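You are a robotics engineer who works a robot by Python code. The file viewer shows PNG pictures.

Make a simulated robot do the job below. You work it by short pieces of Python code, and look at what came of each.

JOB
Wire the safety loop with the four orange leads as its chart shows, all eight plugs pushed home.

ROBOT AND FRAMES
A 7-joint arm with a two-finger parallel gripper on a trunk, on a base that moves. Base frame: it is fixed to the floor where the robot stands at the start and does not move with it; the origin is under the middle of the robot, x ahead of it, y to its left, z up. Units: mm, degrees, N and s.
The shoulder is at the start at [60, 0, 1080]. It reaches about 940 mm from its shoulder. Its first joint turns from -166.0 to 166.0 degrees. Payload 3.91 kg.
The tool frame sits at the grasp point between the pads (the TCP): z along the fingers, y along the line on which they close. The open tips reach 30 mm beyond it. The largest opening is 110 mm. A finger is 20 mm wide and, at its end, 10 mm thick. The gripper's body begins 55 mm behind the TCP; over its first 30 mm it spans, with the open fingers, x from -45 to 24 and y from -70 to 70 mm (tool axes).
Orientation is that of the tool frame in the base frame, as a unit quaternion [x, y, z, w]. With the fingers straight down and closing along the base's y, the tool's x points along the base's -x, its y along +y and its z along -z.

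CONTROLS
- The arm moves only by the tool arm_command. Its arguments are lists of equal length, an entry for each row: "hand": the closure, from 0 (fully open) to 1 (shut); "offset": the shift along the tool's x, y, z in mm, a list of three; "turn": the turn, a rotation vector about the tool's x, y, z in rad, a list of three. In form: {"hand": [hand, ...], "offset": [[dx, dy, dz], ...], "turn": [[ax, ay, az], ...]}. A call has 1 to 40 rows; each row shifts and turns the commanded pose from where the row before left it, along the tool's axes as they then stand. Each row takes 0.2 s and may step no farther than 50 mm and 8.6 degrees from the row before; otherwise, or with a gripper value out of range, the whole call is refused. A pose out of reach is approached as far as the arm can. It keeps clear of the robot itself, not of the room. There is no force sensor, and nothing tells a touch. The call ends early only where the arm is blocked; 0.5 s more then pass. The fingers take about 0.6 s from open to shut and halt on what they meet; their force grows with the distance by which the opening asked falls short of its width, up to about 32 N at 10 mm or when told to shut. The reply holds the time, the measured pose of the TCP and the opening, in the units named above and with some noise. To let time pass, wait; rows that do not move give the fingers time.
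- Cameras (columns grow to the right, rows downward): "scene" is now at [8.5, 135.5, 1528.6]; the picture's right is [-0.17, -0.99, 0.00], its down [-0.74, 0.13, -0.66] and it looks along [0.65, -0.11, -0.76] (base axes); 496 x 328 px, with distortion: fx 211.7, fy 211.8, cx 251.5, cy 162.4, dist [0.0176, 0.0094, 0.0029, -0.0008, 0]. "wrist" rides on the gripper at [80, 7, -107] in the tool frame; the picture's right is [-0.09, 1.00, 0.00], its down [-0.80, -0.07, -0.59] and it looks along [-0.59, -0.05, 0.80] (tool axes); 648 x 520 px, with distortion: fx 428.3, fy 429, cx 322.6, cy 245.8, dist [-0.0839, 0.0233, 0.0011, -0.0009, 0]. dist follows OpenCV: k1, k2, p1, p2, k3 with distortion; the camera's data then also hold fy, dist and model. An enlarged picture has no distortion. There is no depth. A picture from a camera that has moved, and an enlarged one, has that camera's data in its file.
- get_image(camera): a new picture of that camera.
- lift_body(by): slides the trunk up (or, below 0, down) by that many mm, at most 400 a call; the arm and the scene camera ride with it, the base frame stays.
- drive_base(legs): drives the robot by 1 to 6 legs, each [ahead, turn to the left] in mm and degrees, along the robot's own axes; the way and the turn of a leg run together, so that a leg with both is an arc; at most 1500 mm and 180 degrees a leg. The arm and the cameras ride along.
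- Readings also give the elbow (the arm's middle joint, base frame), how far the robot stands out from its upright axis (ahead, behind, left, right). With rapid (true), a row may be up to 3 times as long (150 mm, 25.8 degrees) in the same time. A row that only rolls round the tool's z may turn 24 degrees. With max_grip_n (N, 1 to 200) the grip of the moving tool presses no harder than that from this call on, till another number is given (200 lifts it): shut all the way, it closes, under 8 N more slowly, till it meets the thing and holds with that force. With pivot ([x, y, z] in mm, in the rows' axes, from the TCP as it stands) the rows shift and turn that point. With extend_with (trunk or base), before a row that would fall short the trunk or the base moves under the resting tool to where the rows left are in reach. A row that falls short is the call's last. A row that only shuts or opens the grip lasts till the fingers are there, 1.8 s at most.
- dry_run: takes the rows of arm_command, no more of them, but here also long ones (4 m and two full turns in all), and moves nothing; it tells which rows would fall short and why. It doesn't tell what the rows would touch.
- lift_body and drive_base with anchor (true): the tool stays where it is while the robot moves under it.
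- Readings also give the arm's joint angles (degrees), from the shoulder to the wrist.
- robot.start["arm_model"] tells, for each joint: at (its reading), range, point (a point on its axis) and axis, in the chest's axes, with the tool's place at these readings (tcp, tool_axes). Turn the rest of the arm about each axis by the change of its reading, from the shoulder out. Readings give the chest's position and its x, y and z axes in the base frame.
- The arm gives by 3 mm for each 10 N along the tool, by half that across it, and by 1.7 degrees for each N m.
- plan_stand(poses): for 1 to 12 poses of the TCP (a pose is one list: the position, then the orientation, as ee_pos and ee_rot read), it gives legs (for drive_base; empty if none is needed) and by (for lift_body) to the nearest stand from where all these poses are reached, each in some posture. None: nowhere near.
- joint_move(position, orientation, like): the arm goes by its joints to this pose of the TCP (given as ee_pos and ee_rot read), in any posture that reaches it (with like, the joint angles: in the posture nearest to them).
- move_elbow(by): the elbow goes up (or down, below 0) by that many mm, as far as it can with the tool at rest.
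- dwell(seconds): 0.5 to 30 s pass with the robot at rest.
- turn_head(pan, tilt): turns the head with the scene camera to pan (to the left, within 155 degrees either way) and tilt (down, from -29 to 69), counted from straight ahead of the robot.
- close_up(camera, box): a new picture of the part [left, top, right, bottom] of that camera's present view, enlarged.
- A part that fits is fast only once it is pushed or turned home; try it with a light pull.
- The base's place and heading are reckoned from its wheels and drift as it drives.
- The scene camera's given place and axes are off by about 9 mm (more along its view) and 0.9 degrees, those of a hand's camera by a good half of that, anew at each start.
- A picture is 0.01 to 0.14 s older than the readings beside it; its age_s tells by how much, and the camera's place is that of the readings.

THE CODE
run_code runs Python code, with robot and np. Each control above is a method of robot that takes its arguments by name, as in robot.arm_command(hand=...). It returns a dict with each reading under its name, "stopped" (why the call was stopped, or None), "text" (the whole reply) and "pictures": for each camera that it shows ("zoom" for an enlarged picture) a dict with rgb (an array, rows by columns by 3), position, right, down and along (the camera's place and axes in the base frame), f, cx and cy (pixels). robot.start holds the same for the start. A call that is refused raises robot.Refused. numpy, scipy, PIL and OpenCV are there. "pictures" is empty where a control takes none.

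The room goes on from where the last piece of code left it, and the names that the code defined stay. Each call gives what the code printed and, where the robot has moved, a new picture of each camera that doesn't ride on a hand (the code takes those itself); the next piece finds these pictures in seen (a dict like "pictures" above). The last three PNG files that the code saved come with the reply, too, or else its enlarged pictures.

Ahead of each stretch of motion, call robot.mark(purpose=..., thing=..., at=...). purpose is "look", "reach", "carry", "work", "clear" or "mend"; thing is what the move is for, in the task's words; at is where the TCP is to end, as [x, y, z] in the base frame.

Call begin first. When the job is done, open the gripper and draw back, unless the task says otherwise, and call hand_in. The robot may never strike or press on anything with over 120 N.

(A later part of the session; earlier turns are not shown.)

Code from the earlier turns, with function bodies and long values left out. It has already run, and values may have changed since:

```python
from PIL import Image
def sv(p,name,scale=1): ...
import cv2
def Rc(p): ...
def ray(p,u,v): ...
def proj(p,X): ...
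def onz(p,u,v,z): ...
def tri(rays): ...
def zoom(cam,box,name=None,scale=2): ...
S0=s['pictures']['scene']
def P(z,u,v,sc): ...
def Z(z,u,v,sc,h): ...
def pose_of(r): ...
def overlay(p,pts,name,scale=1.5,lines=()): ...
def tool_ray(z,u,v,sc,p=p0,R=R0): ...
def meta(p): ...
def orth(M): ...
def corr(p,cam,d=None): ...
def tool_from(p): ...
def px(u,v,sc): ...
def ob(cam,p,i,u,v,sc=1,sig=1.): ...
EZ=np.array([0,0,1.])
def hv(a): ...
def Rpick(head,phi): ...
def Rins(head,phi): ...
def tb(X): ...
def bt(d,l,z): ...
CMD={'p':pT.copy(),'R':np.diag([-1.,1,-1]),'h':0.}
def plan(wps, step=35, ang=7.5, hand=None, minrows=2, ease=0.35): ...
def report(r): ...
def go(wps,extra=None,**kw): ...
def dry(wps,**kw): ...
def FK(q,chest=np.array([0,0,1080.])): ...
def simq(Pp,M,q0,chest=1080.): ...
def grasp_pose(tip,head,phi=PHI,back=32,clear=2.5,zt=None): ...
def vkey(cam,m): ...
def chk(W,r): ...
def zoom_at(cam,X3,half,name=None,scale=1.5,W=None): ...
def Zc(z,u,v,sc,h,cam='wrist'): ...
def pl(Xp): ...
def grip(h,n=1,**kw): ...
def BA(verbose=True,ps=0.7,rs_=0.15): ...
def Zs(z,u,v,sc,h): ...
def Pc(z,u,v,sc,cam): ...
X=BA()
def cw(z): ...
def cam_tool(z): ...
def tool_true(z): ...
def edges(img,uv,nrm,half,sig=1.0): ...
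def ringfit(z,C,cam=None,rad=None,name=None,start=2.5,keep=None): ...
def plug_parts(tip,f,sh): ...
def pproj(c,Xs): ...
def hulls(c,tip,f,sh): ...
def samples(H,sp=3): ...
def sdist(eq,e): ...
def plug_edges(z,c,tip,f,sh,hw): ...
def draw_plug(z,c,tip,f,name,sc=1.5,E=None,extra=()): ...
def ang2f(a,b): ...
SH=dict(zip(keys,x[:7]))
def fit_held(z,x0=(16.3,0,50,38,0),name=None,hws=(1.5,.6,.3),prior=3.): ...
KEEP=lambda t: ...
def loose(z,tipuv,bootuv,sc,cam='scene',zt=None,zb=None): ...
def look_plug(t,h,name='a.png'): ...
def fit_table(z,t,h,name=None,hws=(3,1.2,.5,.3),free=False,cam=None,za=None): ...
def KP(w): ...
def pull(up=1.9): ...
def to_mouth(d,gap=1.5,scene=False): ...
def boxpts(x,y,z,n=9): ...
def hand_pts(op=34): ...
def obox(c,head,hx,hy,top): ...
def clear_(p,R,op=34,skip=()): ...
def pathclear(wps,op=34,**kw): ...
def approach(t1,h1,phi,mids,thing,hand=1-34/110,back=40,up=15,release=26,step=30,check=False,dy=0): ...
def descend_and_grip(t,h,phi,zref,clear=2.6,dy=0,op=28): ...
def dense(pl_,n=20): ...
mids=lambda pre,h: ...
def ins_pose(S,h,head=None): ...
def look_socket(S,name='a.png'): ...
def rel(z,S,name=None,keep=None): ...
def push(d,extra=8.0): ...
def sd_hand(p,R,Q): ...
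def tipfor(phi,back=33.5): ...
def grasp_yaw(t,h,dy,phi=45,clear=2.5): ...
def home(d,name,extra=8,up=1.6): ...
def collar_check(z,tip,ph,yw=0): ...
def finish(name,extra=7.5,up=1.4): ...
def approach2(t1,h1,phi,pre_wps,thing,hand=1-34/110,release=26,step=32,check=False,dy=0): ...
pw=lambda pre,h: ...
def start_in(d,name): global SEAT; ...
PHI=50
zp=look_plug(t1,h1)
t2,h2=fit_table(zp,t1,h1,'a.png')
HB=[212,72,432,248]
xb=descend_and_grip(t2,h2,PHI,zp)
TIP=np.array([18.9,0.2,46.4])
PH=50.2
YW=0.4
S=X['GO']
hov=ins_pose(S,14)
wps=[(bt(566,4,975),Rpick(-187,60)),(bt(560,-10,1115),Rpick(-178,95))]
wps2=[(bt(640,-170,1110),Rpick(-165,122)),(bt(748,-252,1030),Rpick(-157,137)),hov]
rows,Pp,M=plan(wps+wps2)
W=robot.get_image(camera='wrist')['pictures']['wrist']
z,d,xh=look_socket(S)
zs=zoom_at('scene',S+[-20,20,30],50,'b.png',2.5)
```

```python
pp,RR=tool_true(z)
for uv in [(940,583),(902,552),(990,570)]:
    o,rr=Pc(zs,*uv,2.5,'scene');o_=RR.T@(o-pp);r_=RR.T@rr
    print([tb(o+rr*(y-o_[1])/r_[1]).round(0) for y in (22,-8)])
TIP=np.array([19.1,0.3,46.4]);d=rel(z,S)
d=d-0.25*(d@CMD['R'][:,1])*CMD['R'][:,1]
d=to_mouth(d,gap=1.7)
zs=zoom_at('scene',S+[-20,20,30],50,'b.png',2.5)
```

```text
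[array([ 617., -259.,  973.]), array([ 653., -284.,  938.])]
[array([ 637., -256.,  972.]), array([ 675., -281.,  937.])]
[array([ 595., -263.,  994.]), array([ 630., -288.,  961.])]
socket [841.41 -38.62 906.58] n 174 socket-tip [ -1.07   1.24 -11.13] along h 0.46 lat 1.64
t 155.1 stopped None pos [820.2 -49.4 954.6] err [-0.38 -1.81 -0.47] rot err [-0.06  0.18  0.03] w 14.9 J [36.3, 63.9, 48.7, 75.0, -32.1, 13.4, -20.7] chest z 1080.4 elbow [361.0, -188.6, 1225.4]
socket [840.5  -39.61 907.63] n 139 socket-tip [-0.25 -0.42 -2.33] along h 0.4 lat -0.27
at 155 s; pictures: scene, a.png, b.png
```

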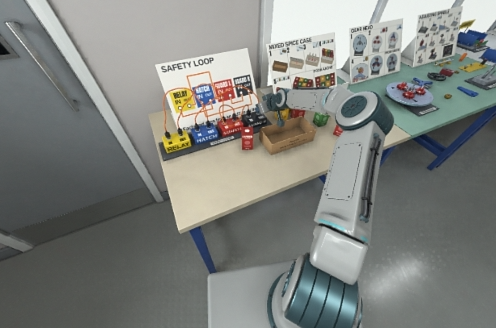

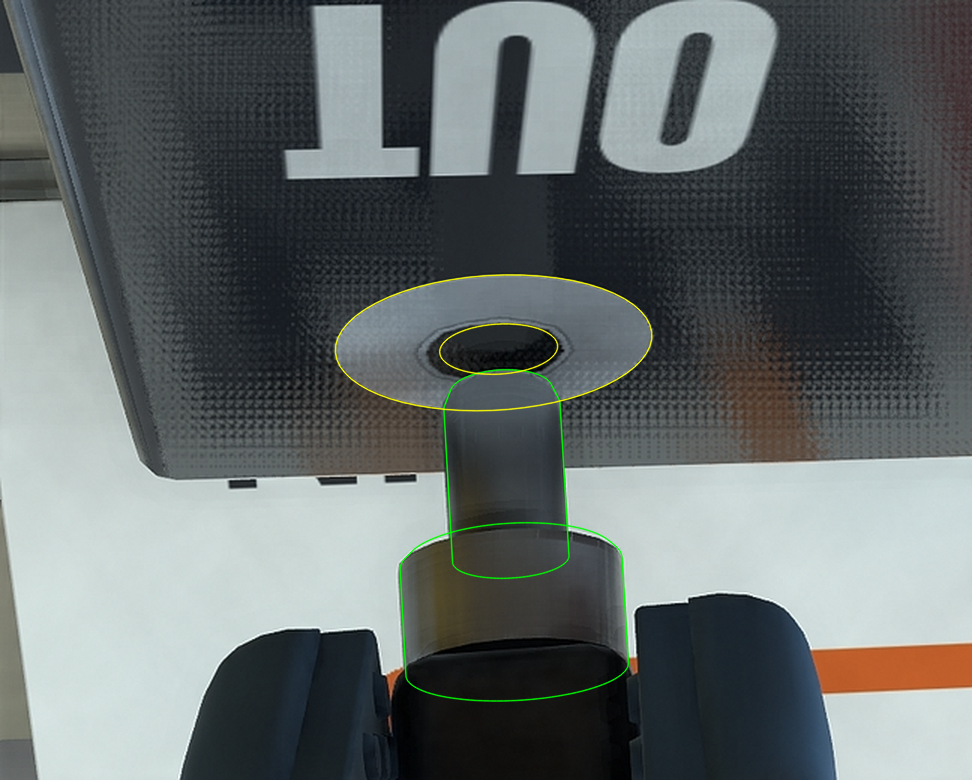

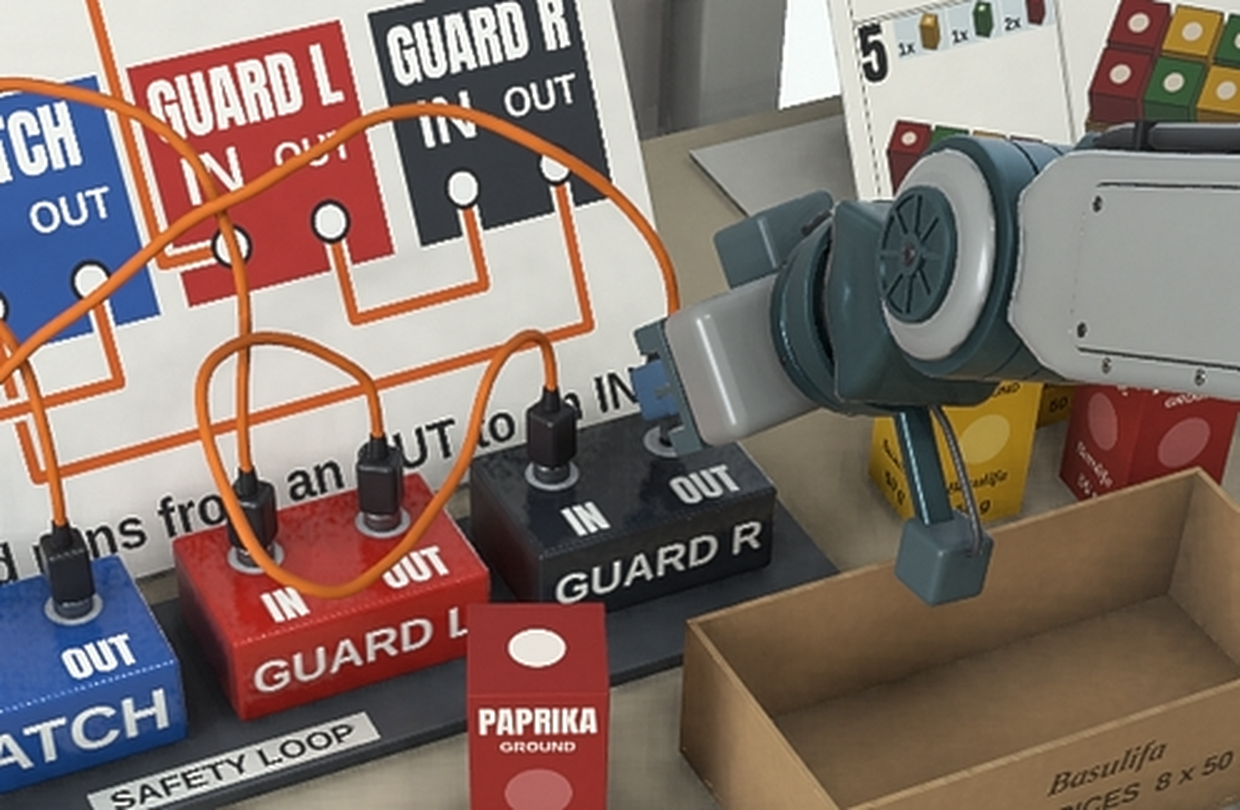

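```python
d=start_in(d,'GUARD R OUT')
if d[2]>2.0: d=finish('GUARD R OUT',extra=7.8,up=1.5)
```

```text
t 156.1 stopped None pos [819.3 -49.8 950. ] err [-1.11 -1.91  2.26] rot err [ 0.01  0.09 -0.08] w 14.9 J [36.4, 64.5, 48.6, 75.0, -32.2, 13.0, -21.0] chest z 1080.5 elbow [359.3, -185.3, 1221.7]
socket [841.66 -39.78 907.94] n 97 socket-tip [0.28 0.02 3.16] along h -0.26 lat -0.12
t 157.3 stopped None pos [818.7 -49.3 940.5] err [-4.7  -2.74  7.26] rot err [ 0.09 -0.05 -0.17] w 14.9 J [36.2, 65.7, 48.5, 74.6, -32.4, 12.3, -21.4] chest z 1080.3 elbow [363.1, -188.7, 1214.0]
socket [840.64 -38.98 908.03] n 90 socket-tip [ 0.64  0.21 12.  ] along h -0.67 lat -0.15
t 158.2 stopped None pos [819.  -49.2 940.7] err [-0.86 -1.07 -1.92] rot err [-0.05  0.34 -0.09] w 14.9 J [36.2, 65.1, 48.2, 74.9, -32.2, 12.6, -21.2] chest z 1080.3 elbow [363.2, -185.6, 1215.2]
socket [841.58 -40.22 908.09] n 85 socket-tip [ 0.54  0.15 12.04] along h -0.56 lat -0.17
at 158 s; pictures: scene, c.png, b.png, a.png
```

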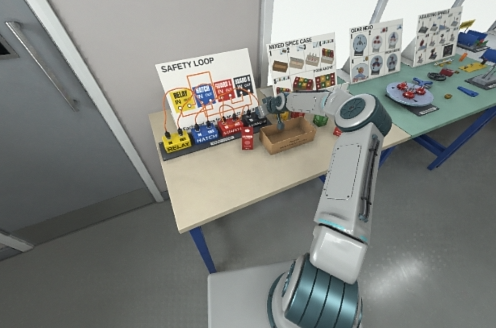

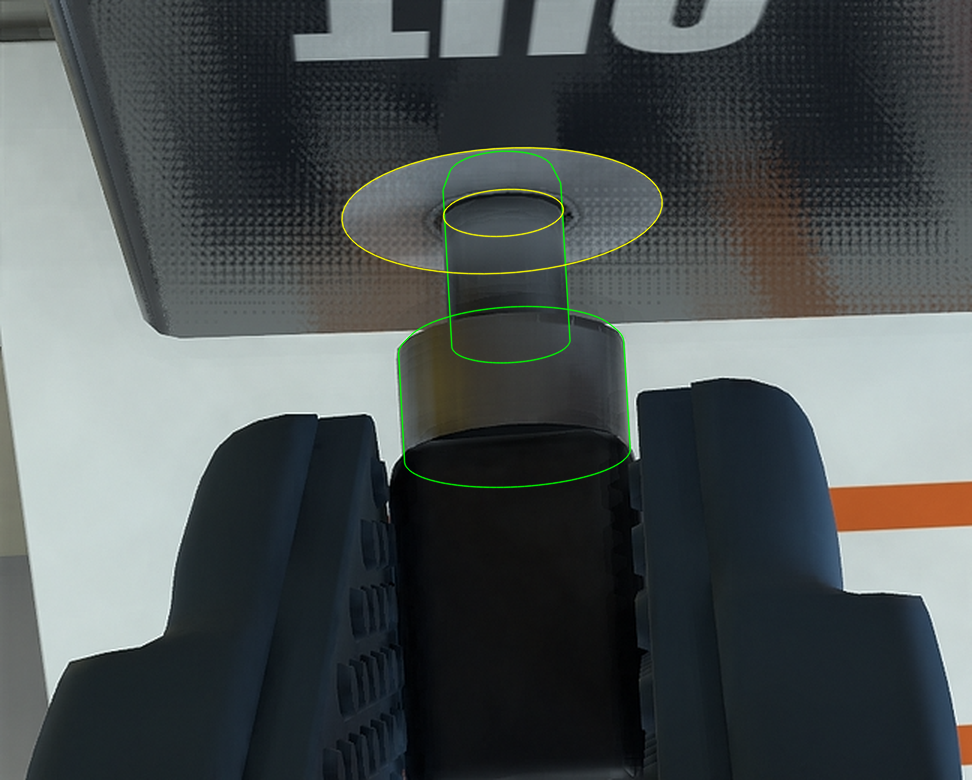

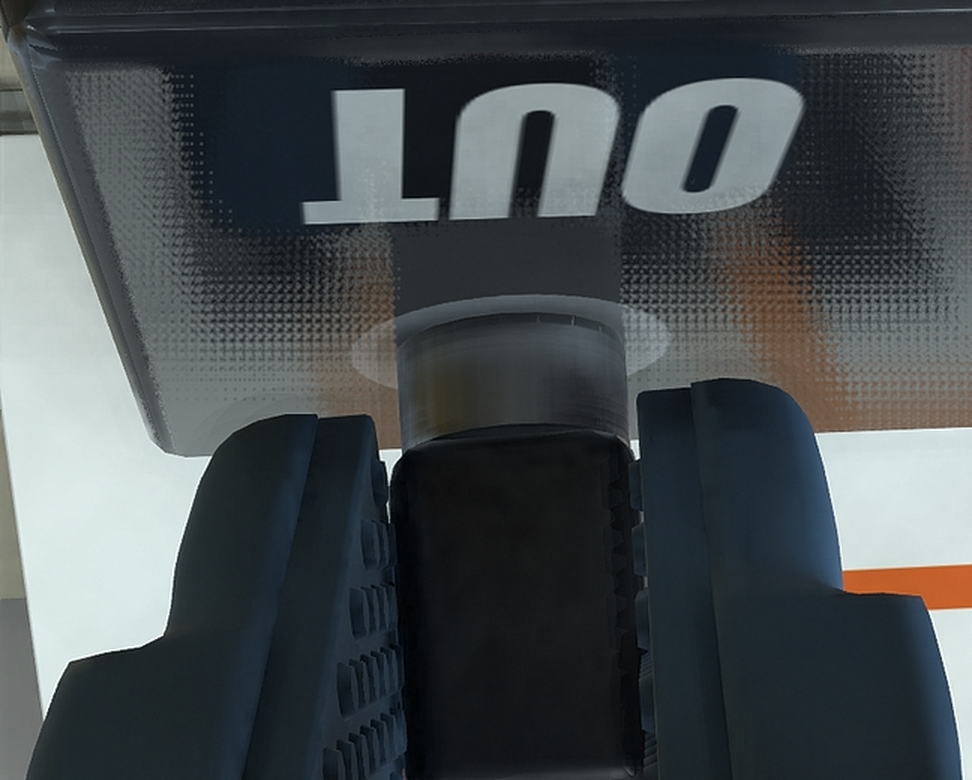

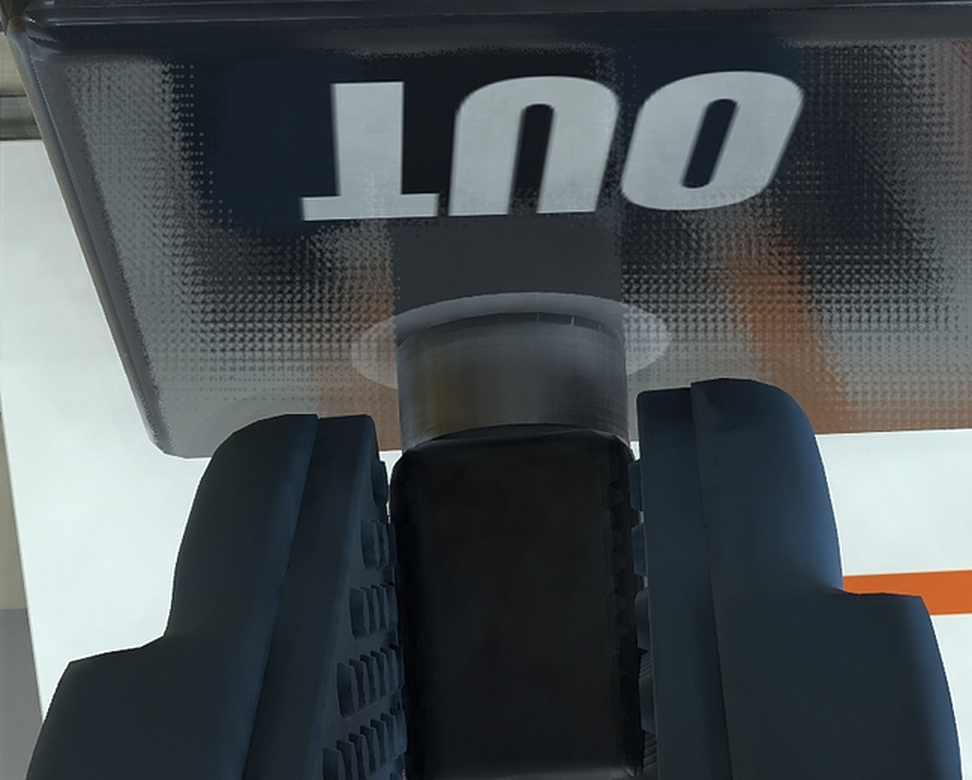

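```python
wps=[(CMD['p']-50*CMD['R'][:,2]+[0,0,6],CMD['R']),(bt(580,-290,1075),Rpick(-146,126))]
print(pathclear(wps,op=110));dry(wps)
robot.mark(purpose='clear',thing='plug in GUARD R OUT',at=wps[-1][0].tolist())
grip(1-28/110)
rows,Pp,M=plan(wps,step=26,ease=.7)
dist=np.linalg.norm(Pp[1:]-Pp[0],axis=1)
rows['hand']=[float(CMD['h']*(1-np.clip((x-70)/(dist[-1]-90),0,1))) for x in dist]
r=robot.arm_command(**rows);CMD['p'],CMD['R'],CMD['h']=Pp[-1],M[-1],0.;LAST=r;report(r)
W=robot.get_image(camera='wrist')['pictures']['wrist'];sv(W,'a.png',1.5)
zq=zoom('scene',[155,75,280,160],'b.png',2.5)
s=robot.get_image(camera='scene')['pictures']['scene'];sv(s,'c.png',2.5)
```

```text
{'body-turmeric': 32.8, 'cam-carton': 6.9, 'fing-modules': 8.3, 'fing-turmeric': 17.5}
8 rows
every row is in reach
t 158.9 stopped None pos [819.6 -49.  941.8] err [-0.26 -0.87 -0.82] rot err [-0.24  0.04 -0.08] w 27.9 J [36.2, 64.9, 48.2, 75.1, -32.3, 12.2, -21.2] chest z 1080.5 elbow [361.3, -185.9, 1218.5]
t 161.5 stopped None pos [ 634.2 -136.3 1074.1] err [-0.17 -1.86 -0.9 ] rot err [ 0.01 -0.03 -0.14] w 109.8 J [68.7, 47.0, 70.6, 97.2, -27.3, 38.3, -32.5] chest z 1080.4 elbow [198.3, -254.6, 1329.9]
at 161 s; pictures: scene, a.png, b.png, c.png
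```

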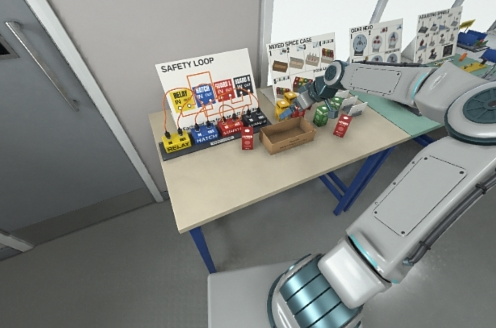

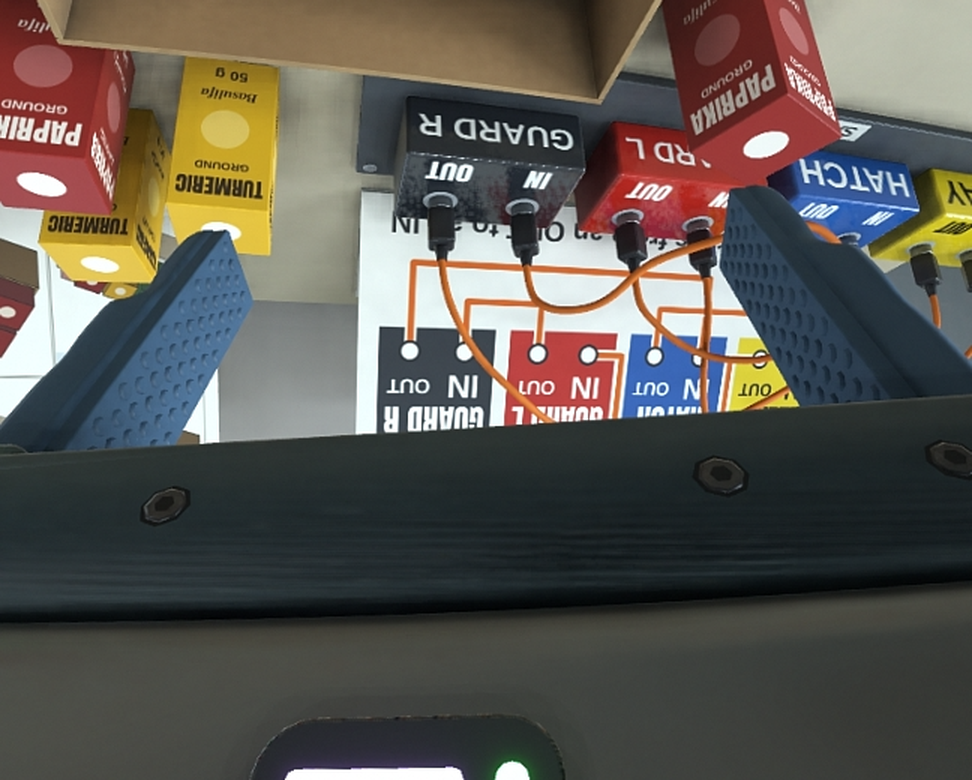

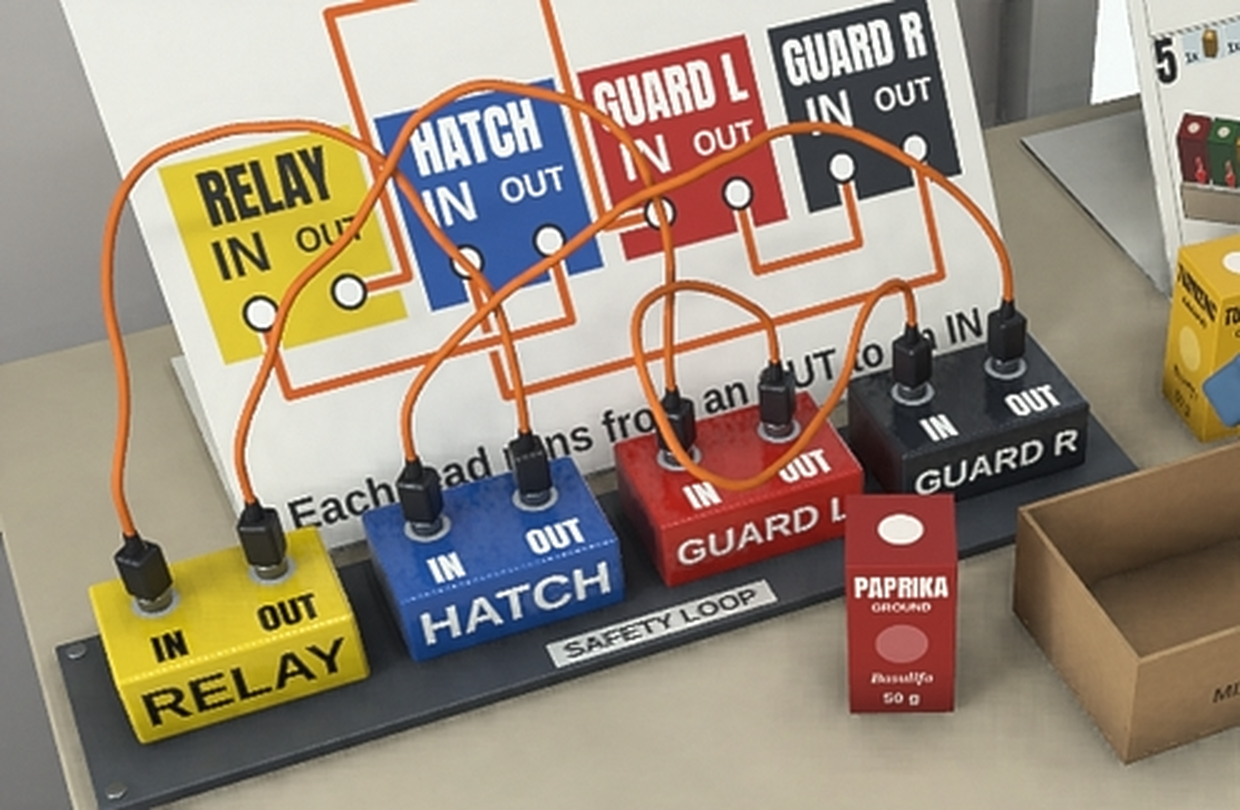

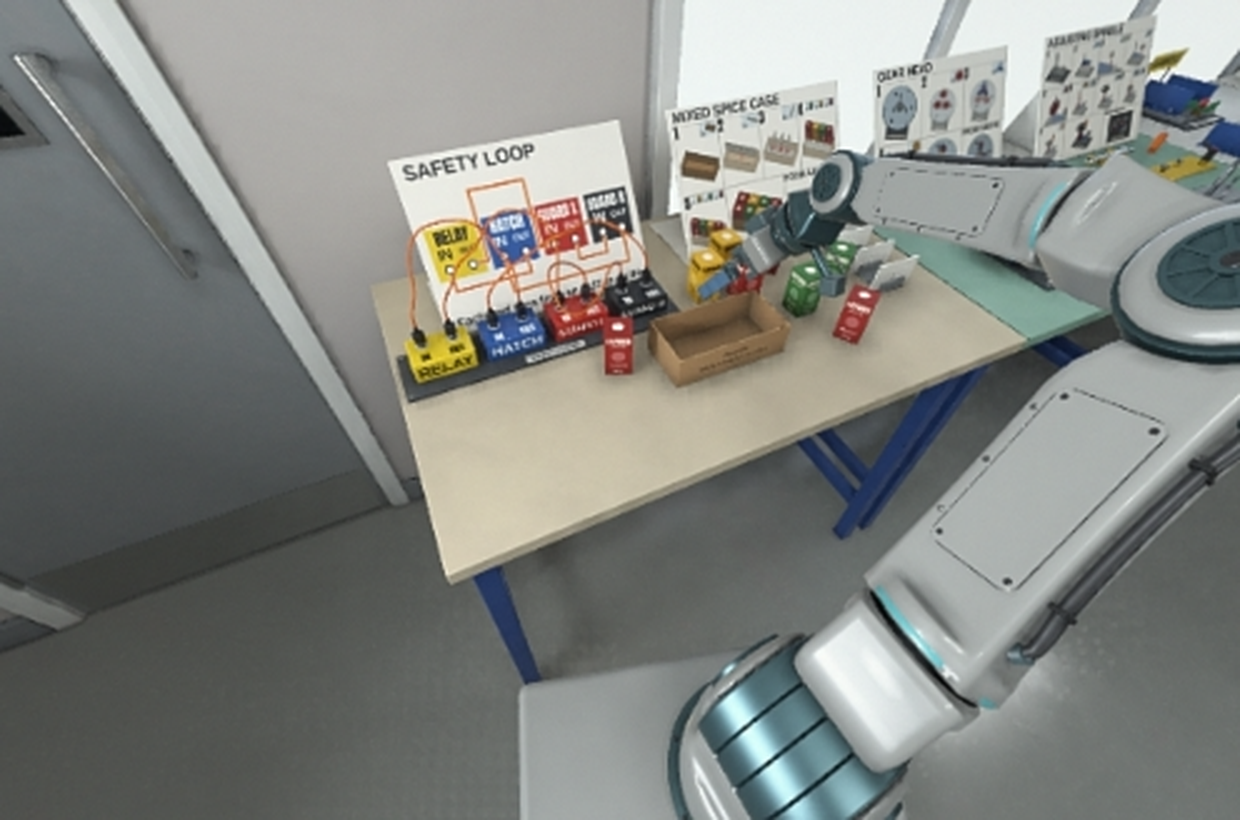

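```python
def seatcheck(cam,ks,half,name,scale):
    C=np.mean([X[k] for k in ks],0)+[0,0,15];z=zoom_at(cam,C,half);c=corr(z,cam)
    im=np.array(Image.fromarray(z['rgb']).resize((int(z['rgb'].shape[1]*scale),int(z['rgb'].shape[0]*scale)),Image.LANCZOS))
    for k in ks:
        Ck=ringfit(z,X[k],cam=c,start=1.5,keep=lambda t:np.abs((t-190+180)%360-180)<95)[0]
        for V,_,_ in hulls(c,Ck-11.9*EZ,-EZ,SH)[1:]: cv2.polylines(im,[np.round(((V+.5)*scale-.5)*16).astype(np.int32)],True,(0,255,0),1,cv2.LINE_AA,4)
    Image.fromarray(im).save(name)
seatcheck('scene',['RI','RO','HI','HO'],32,'a.png',2.5)
seatcheck('wrist',['LI','LO','GI','GO'],115,'b.png',1.7)
a=S0['rgb'][60:180,150:370];b=s['rgb'][60:180,150:370]
Image.fromarray(np.vstack([a,b])).resize((880,960),Image.LANCZOS).save('c.png')
```

```text
at 161 s; pictures: a.png, b.png, c.png
```

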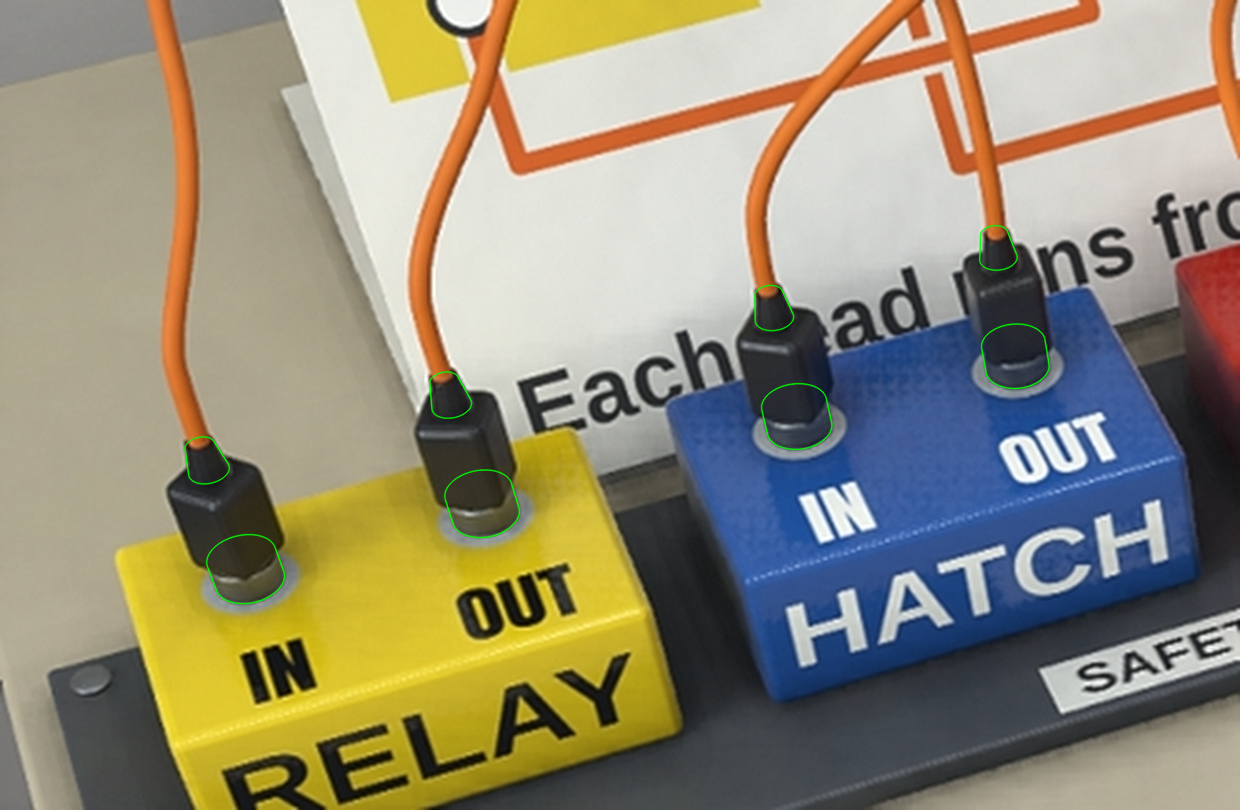

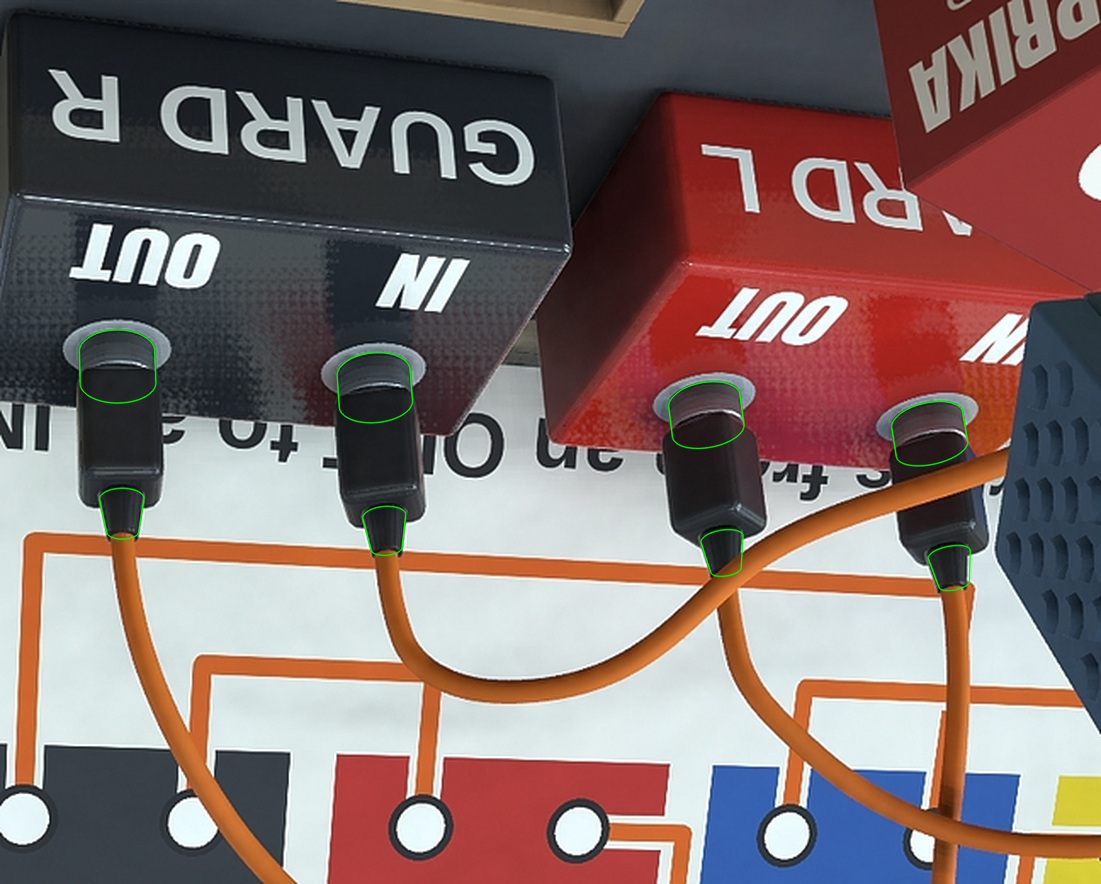

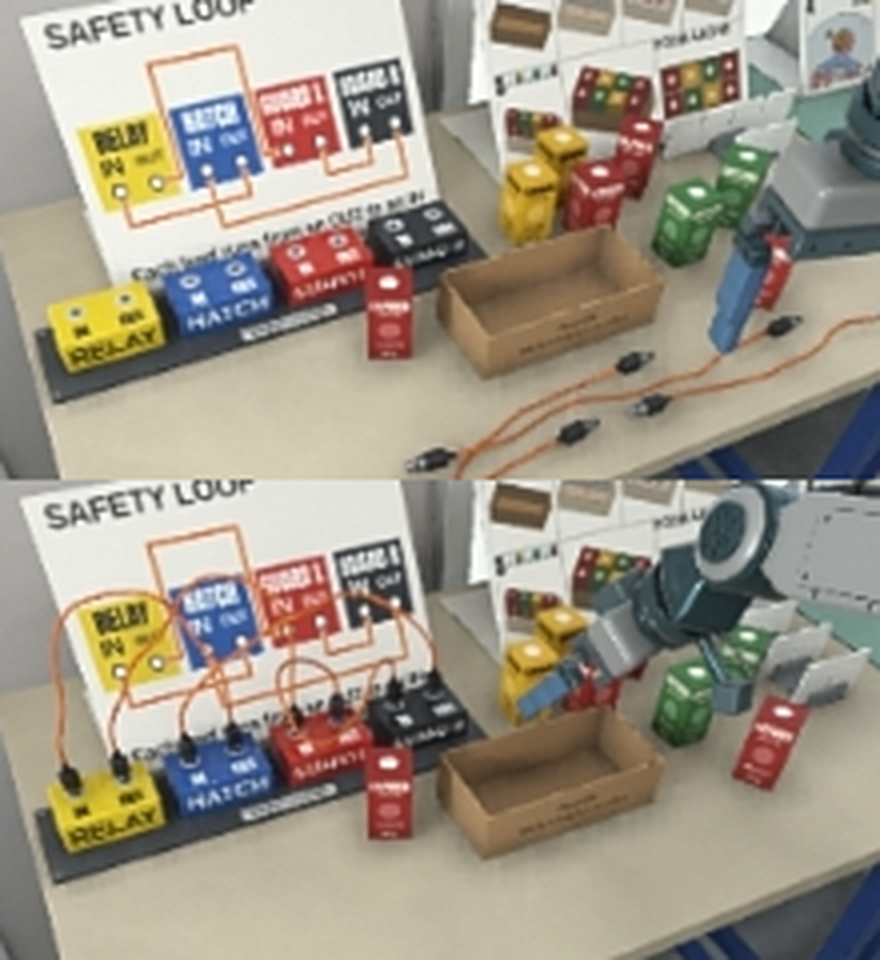

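Request:
hand_in()

```text
Handed in.
```

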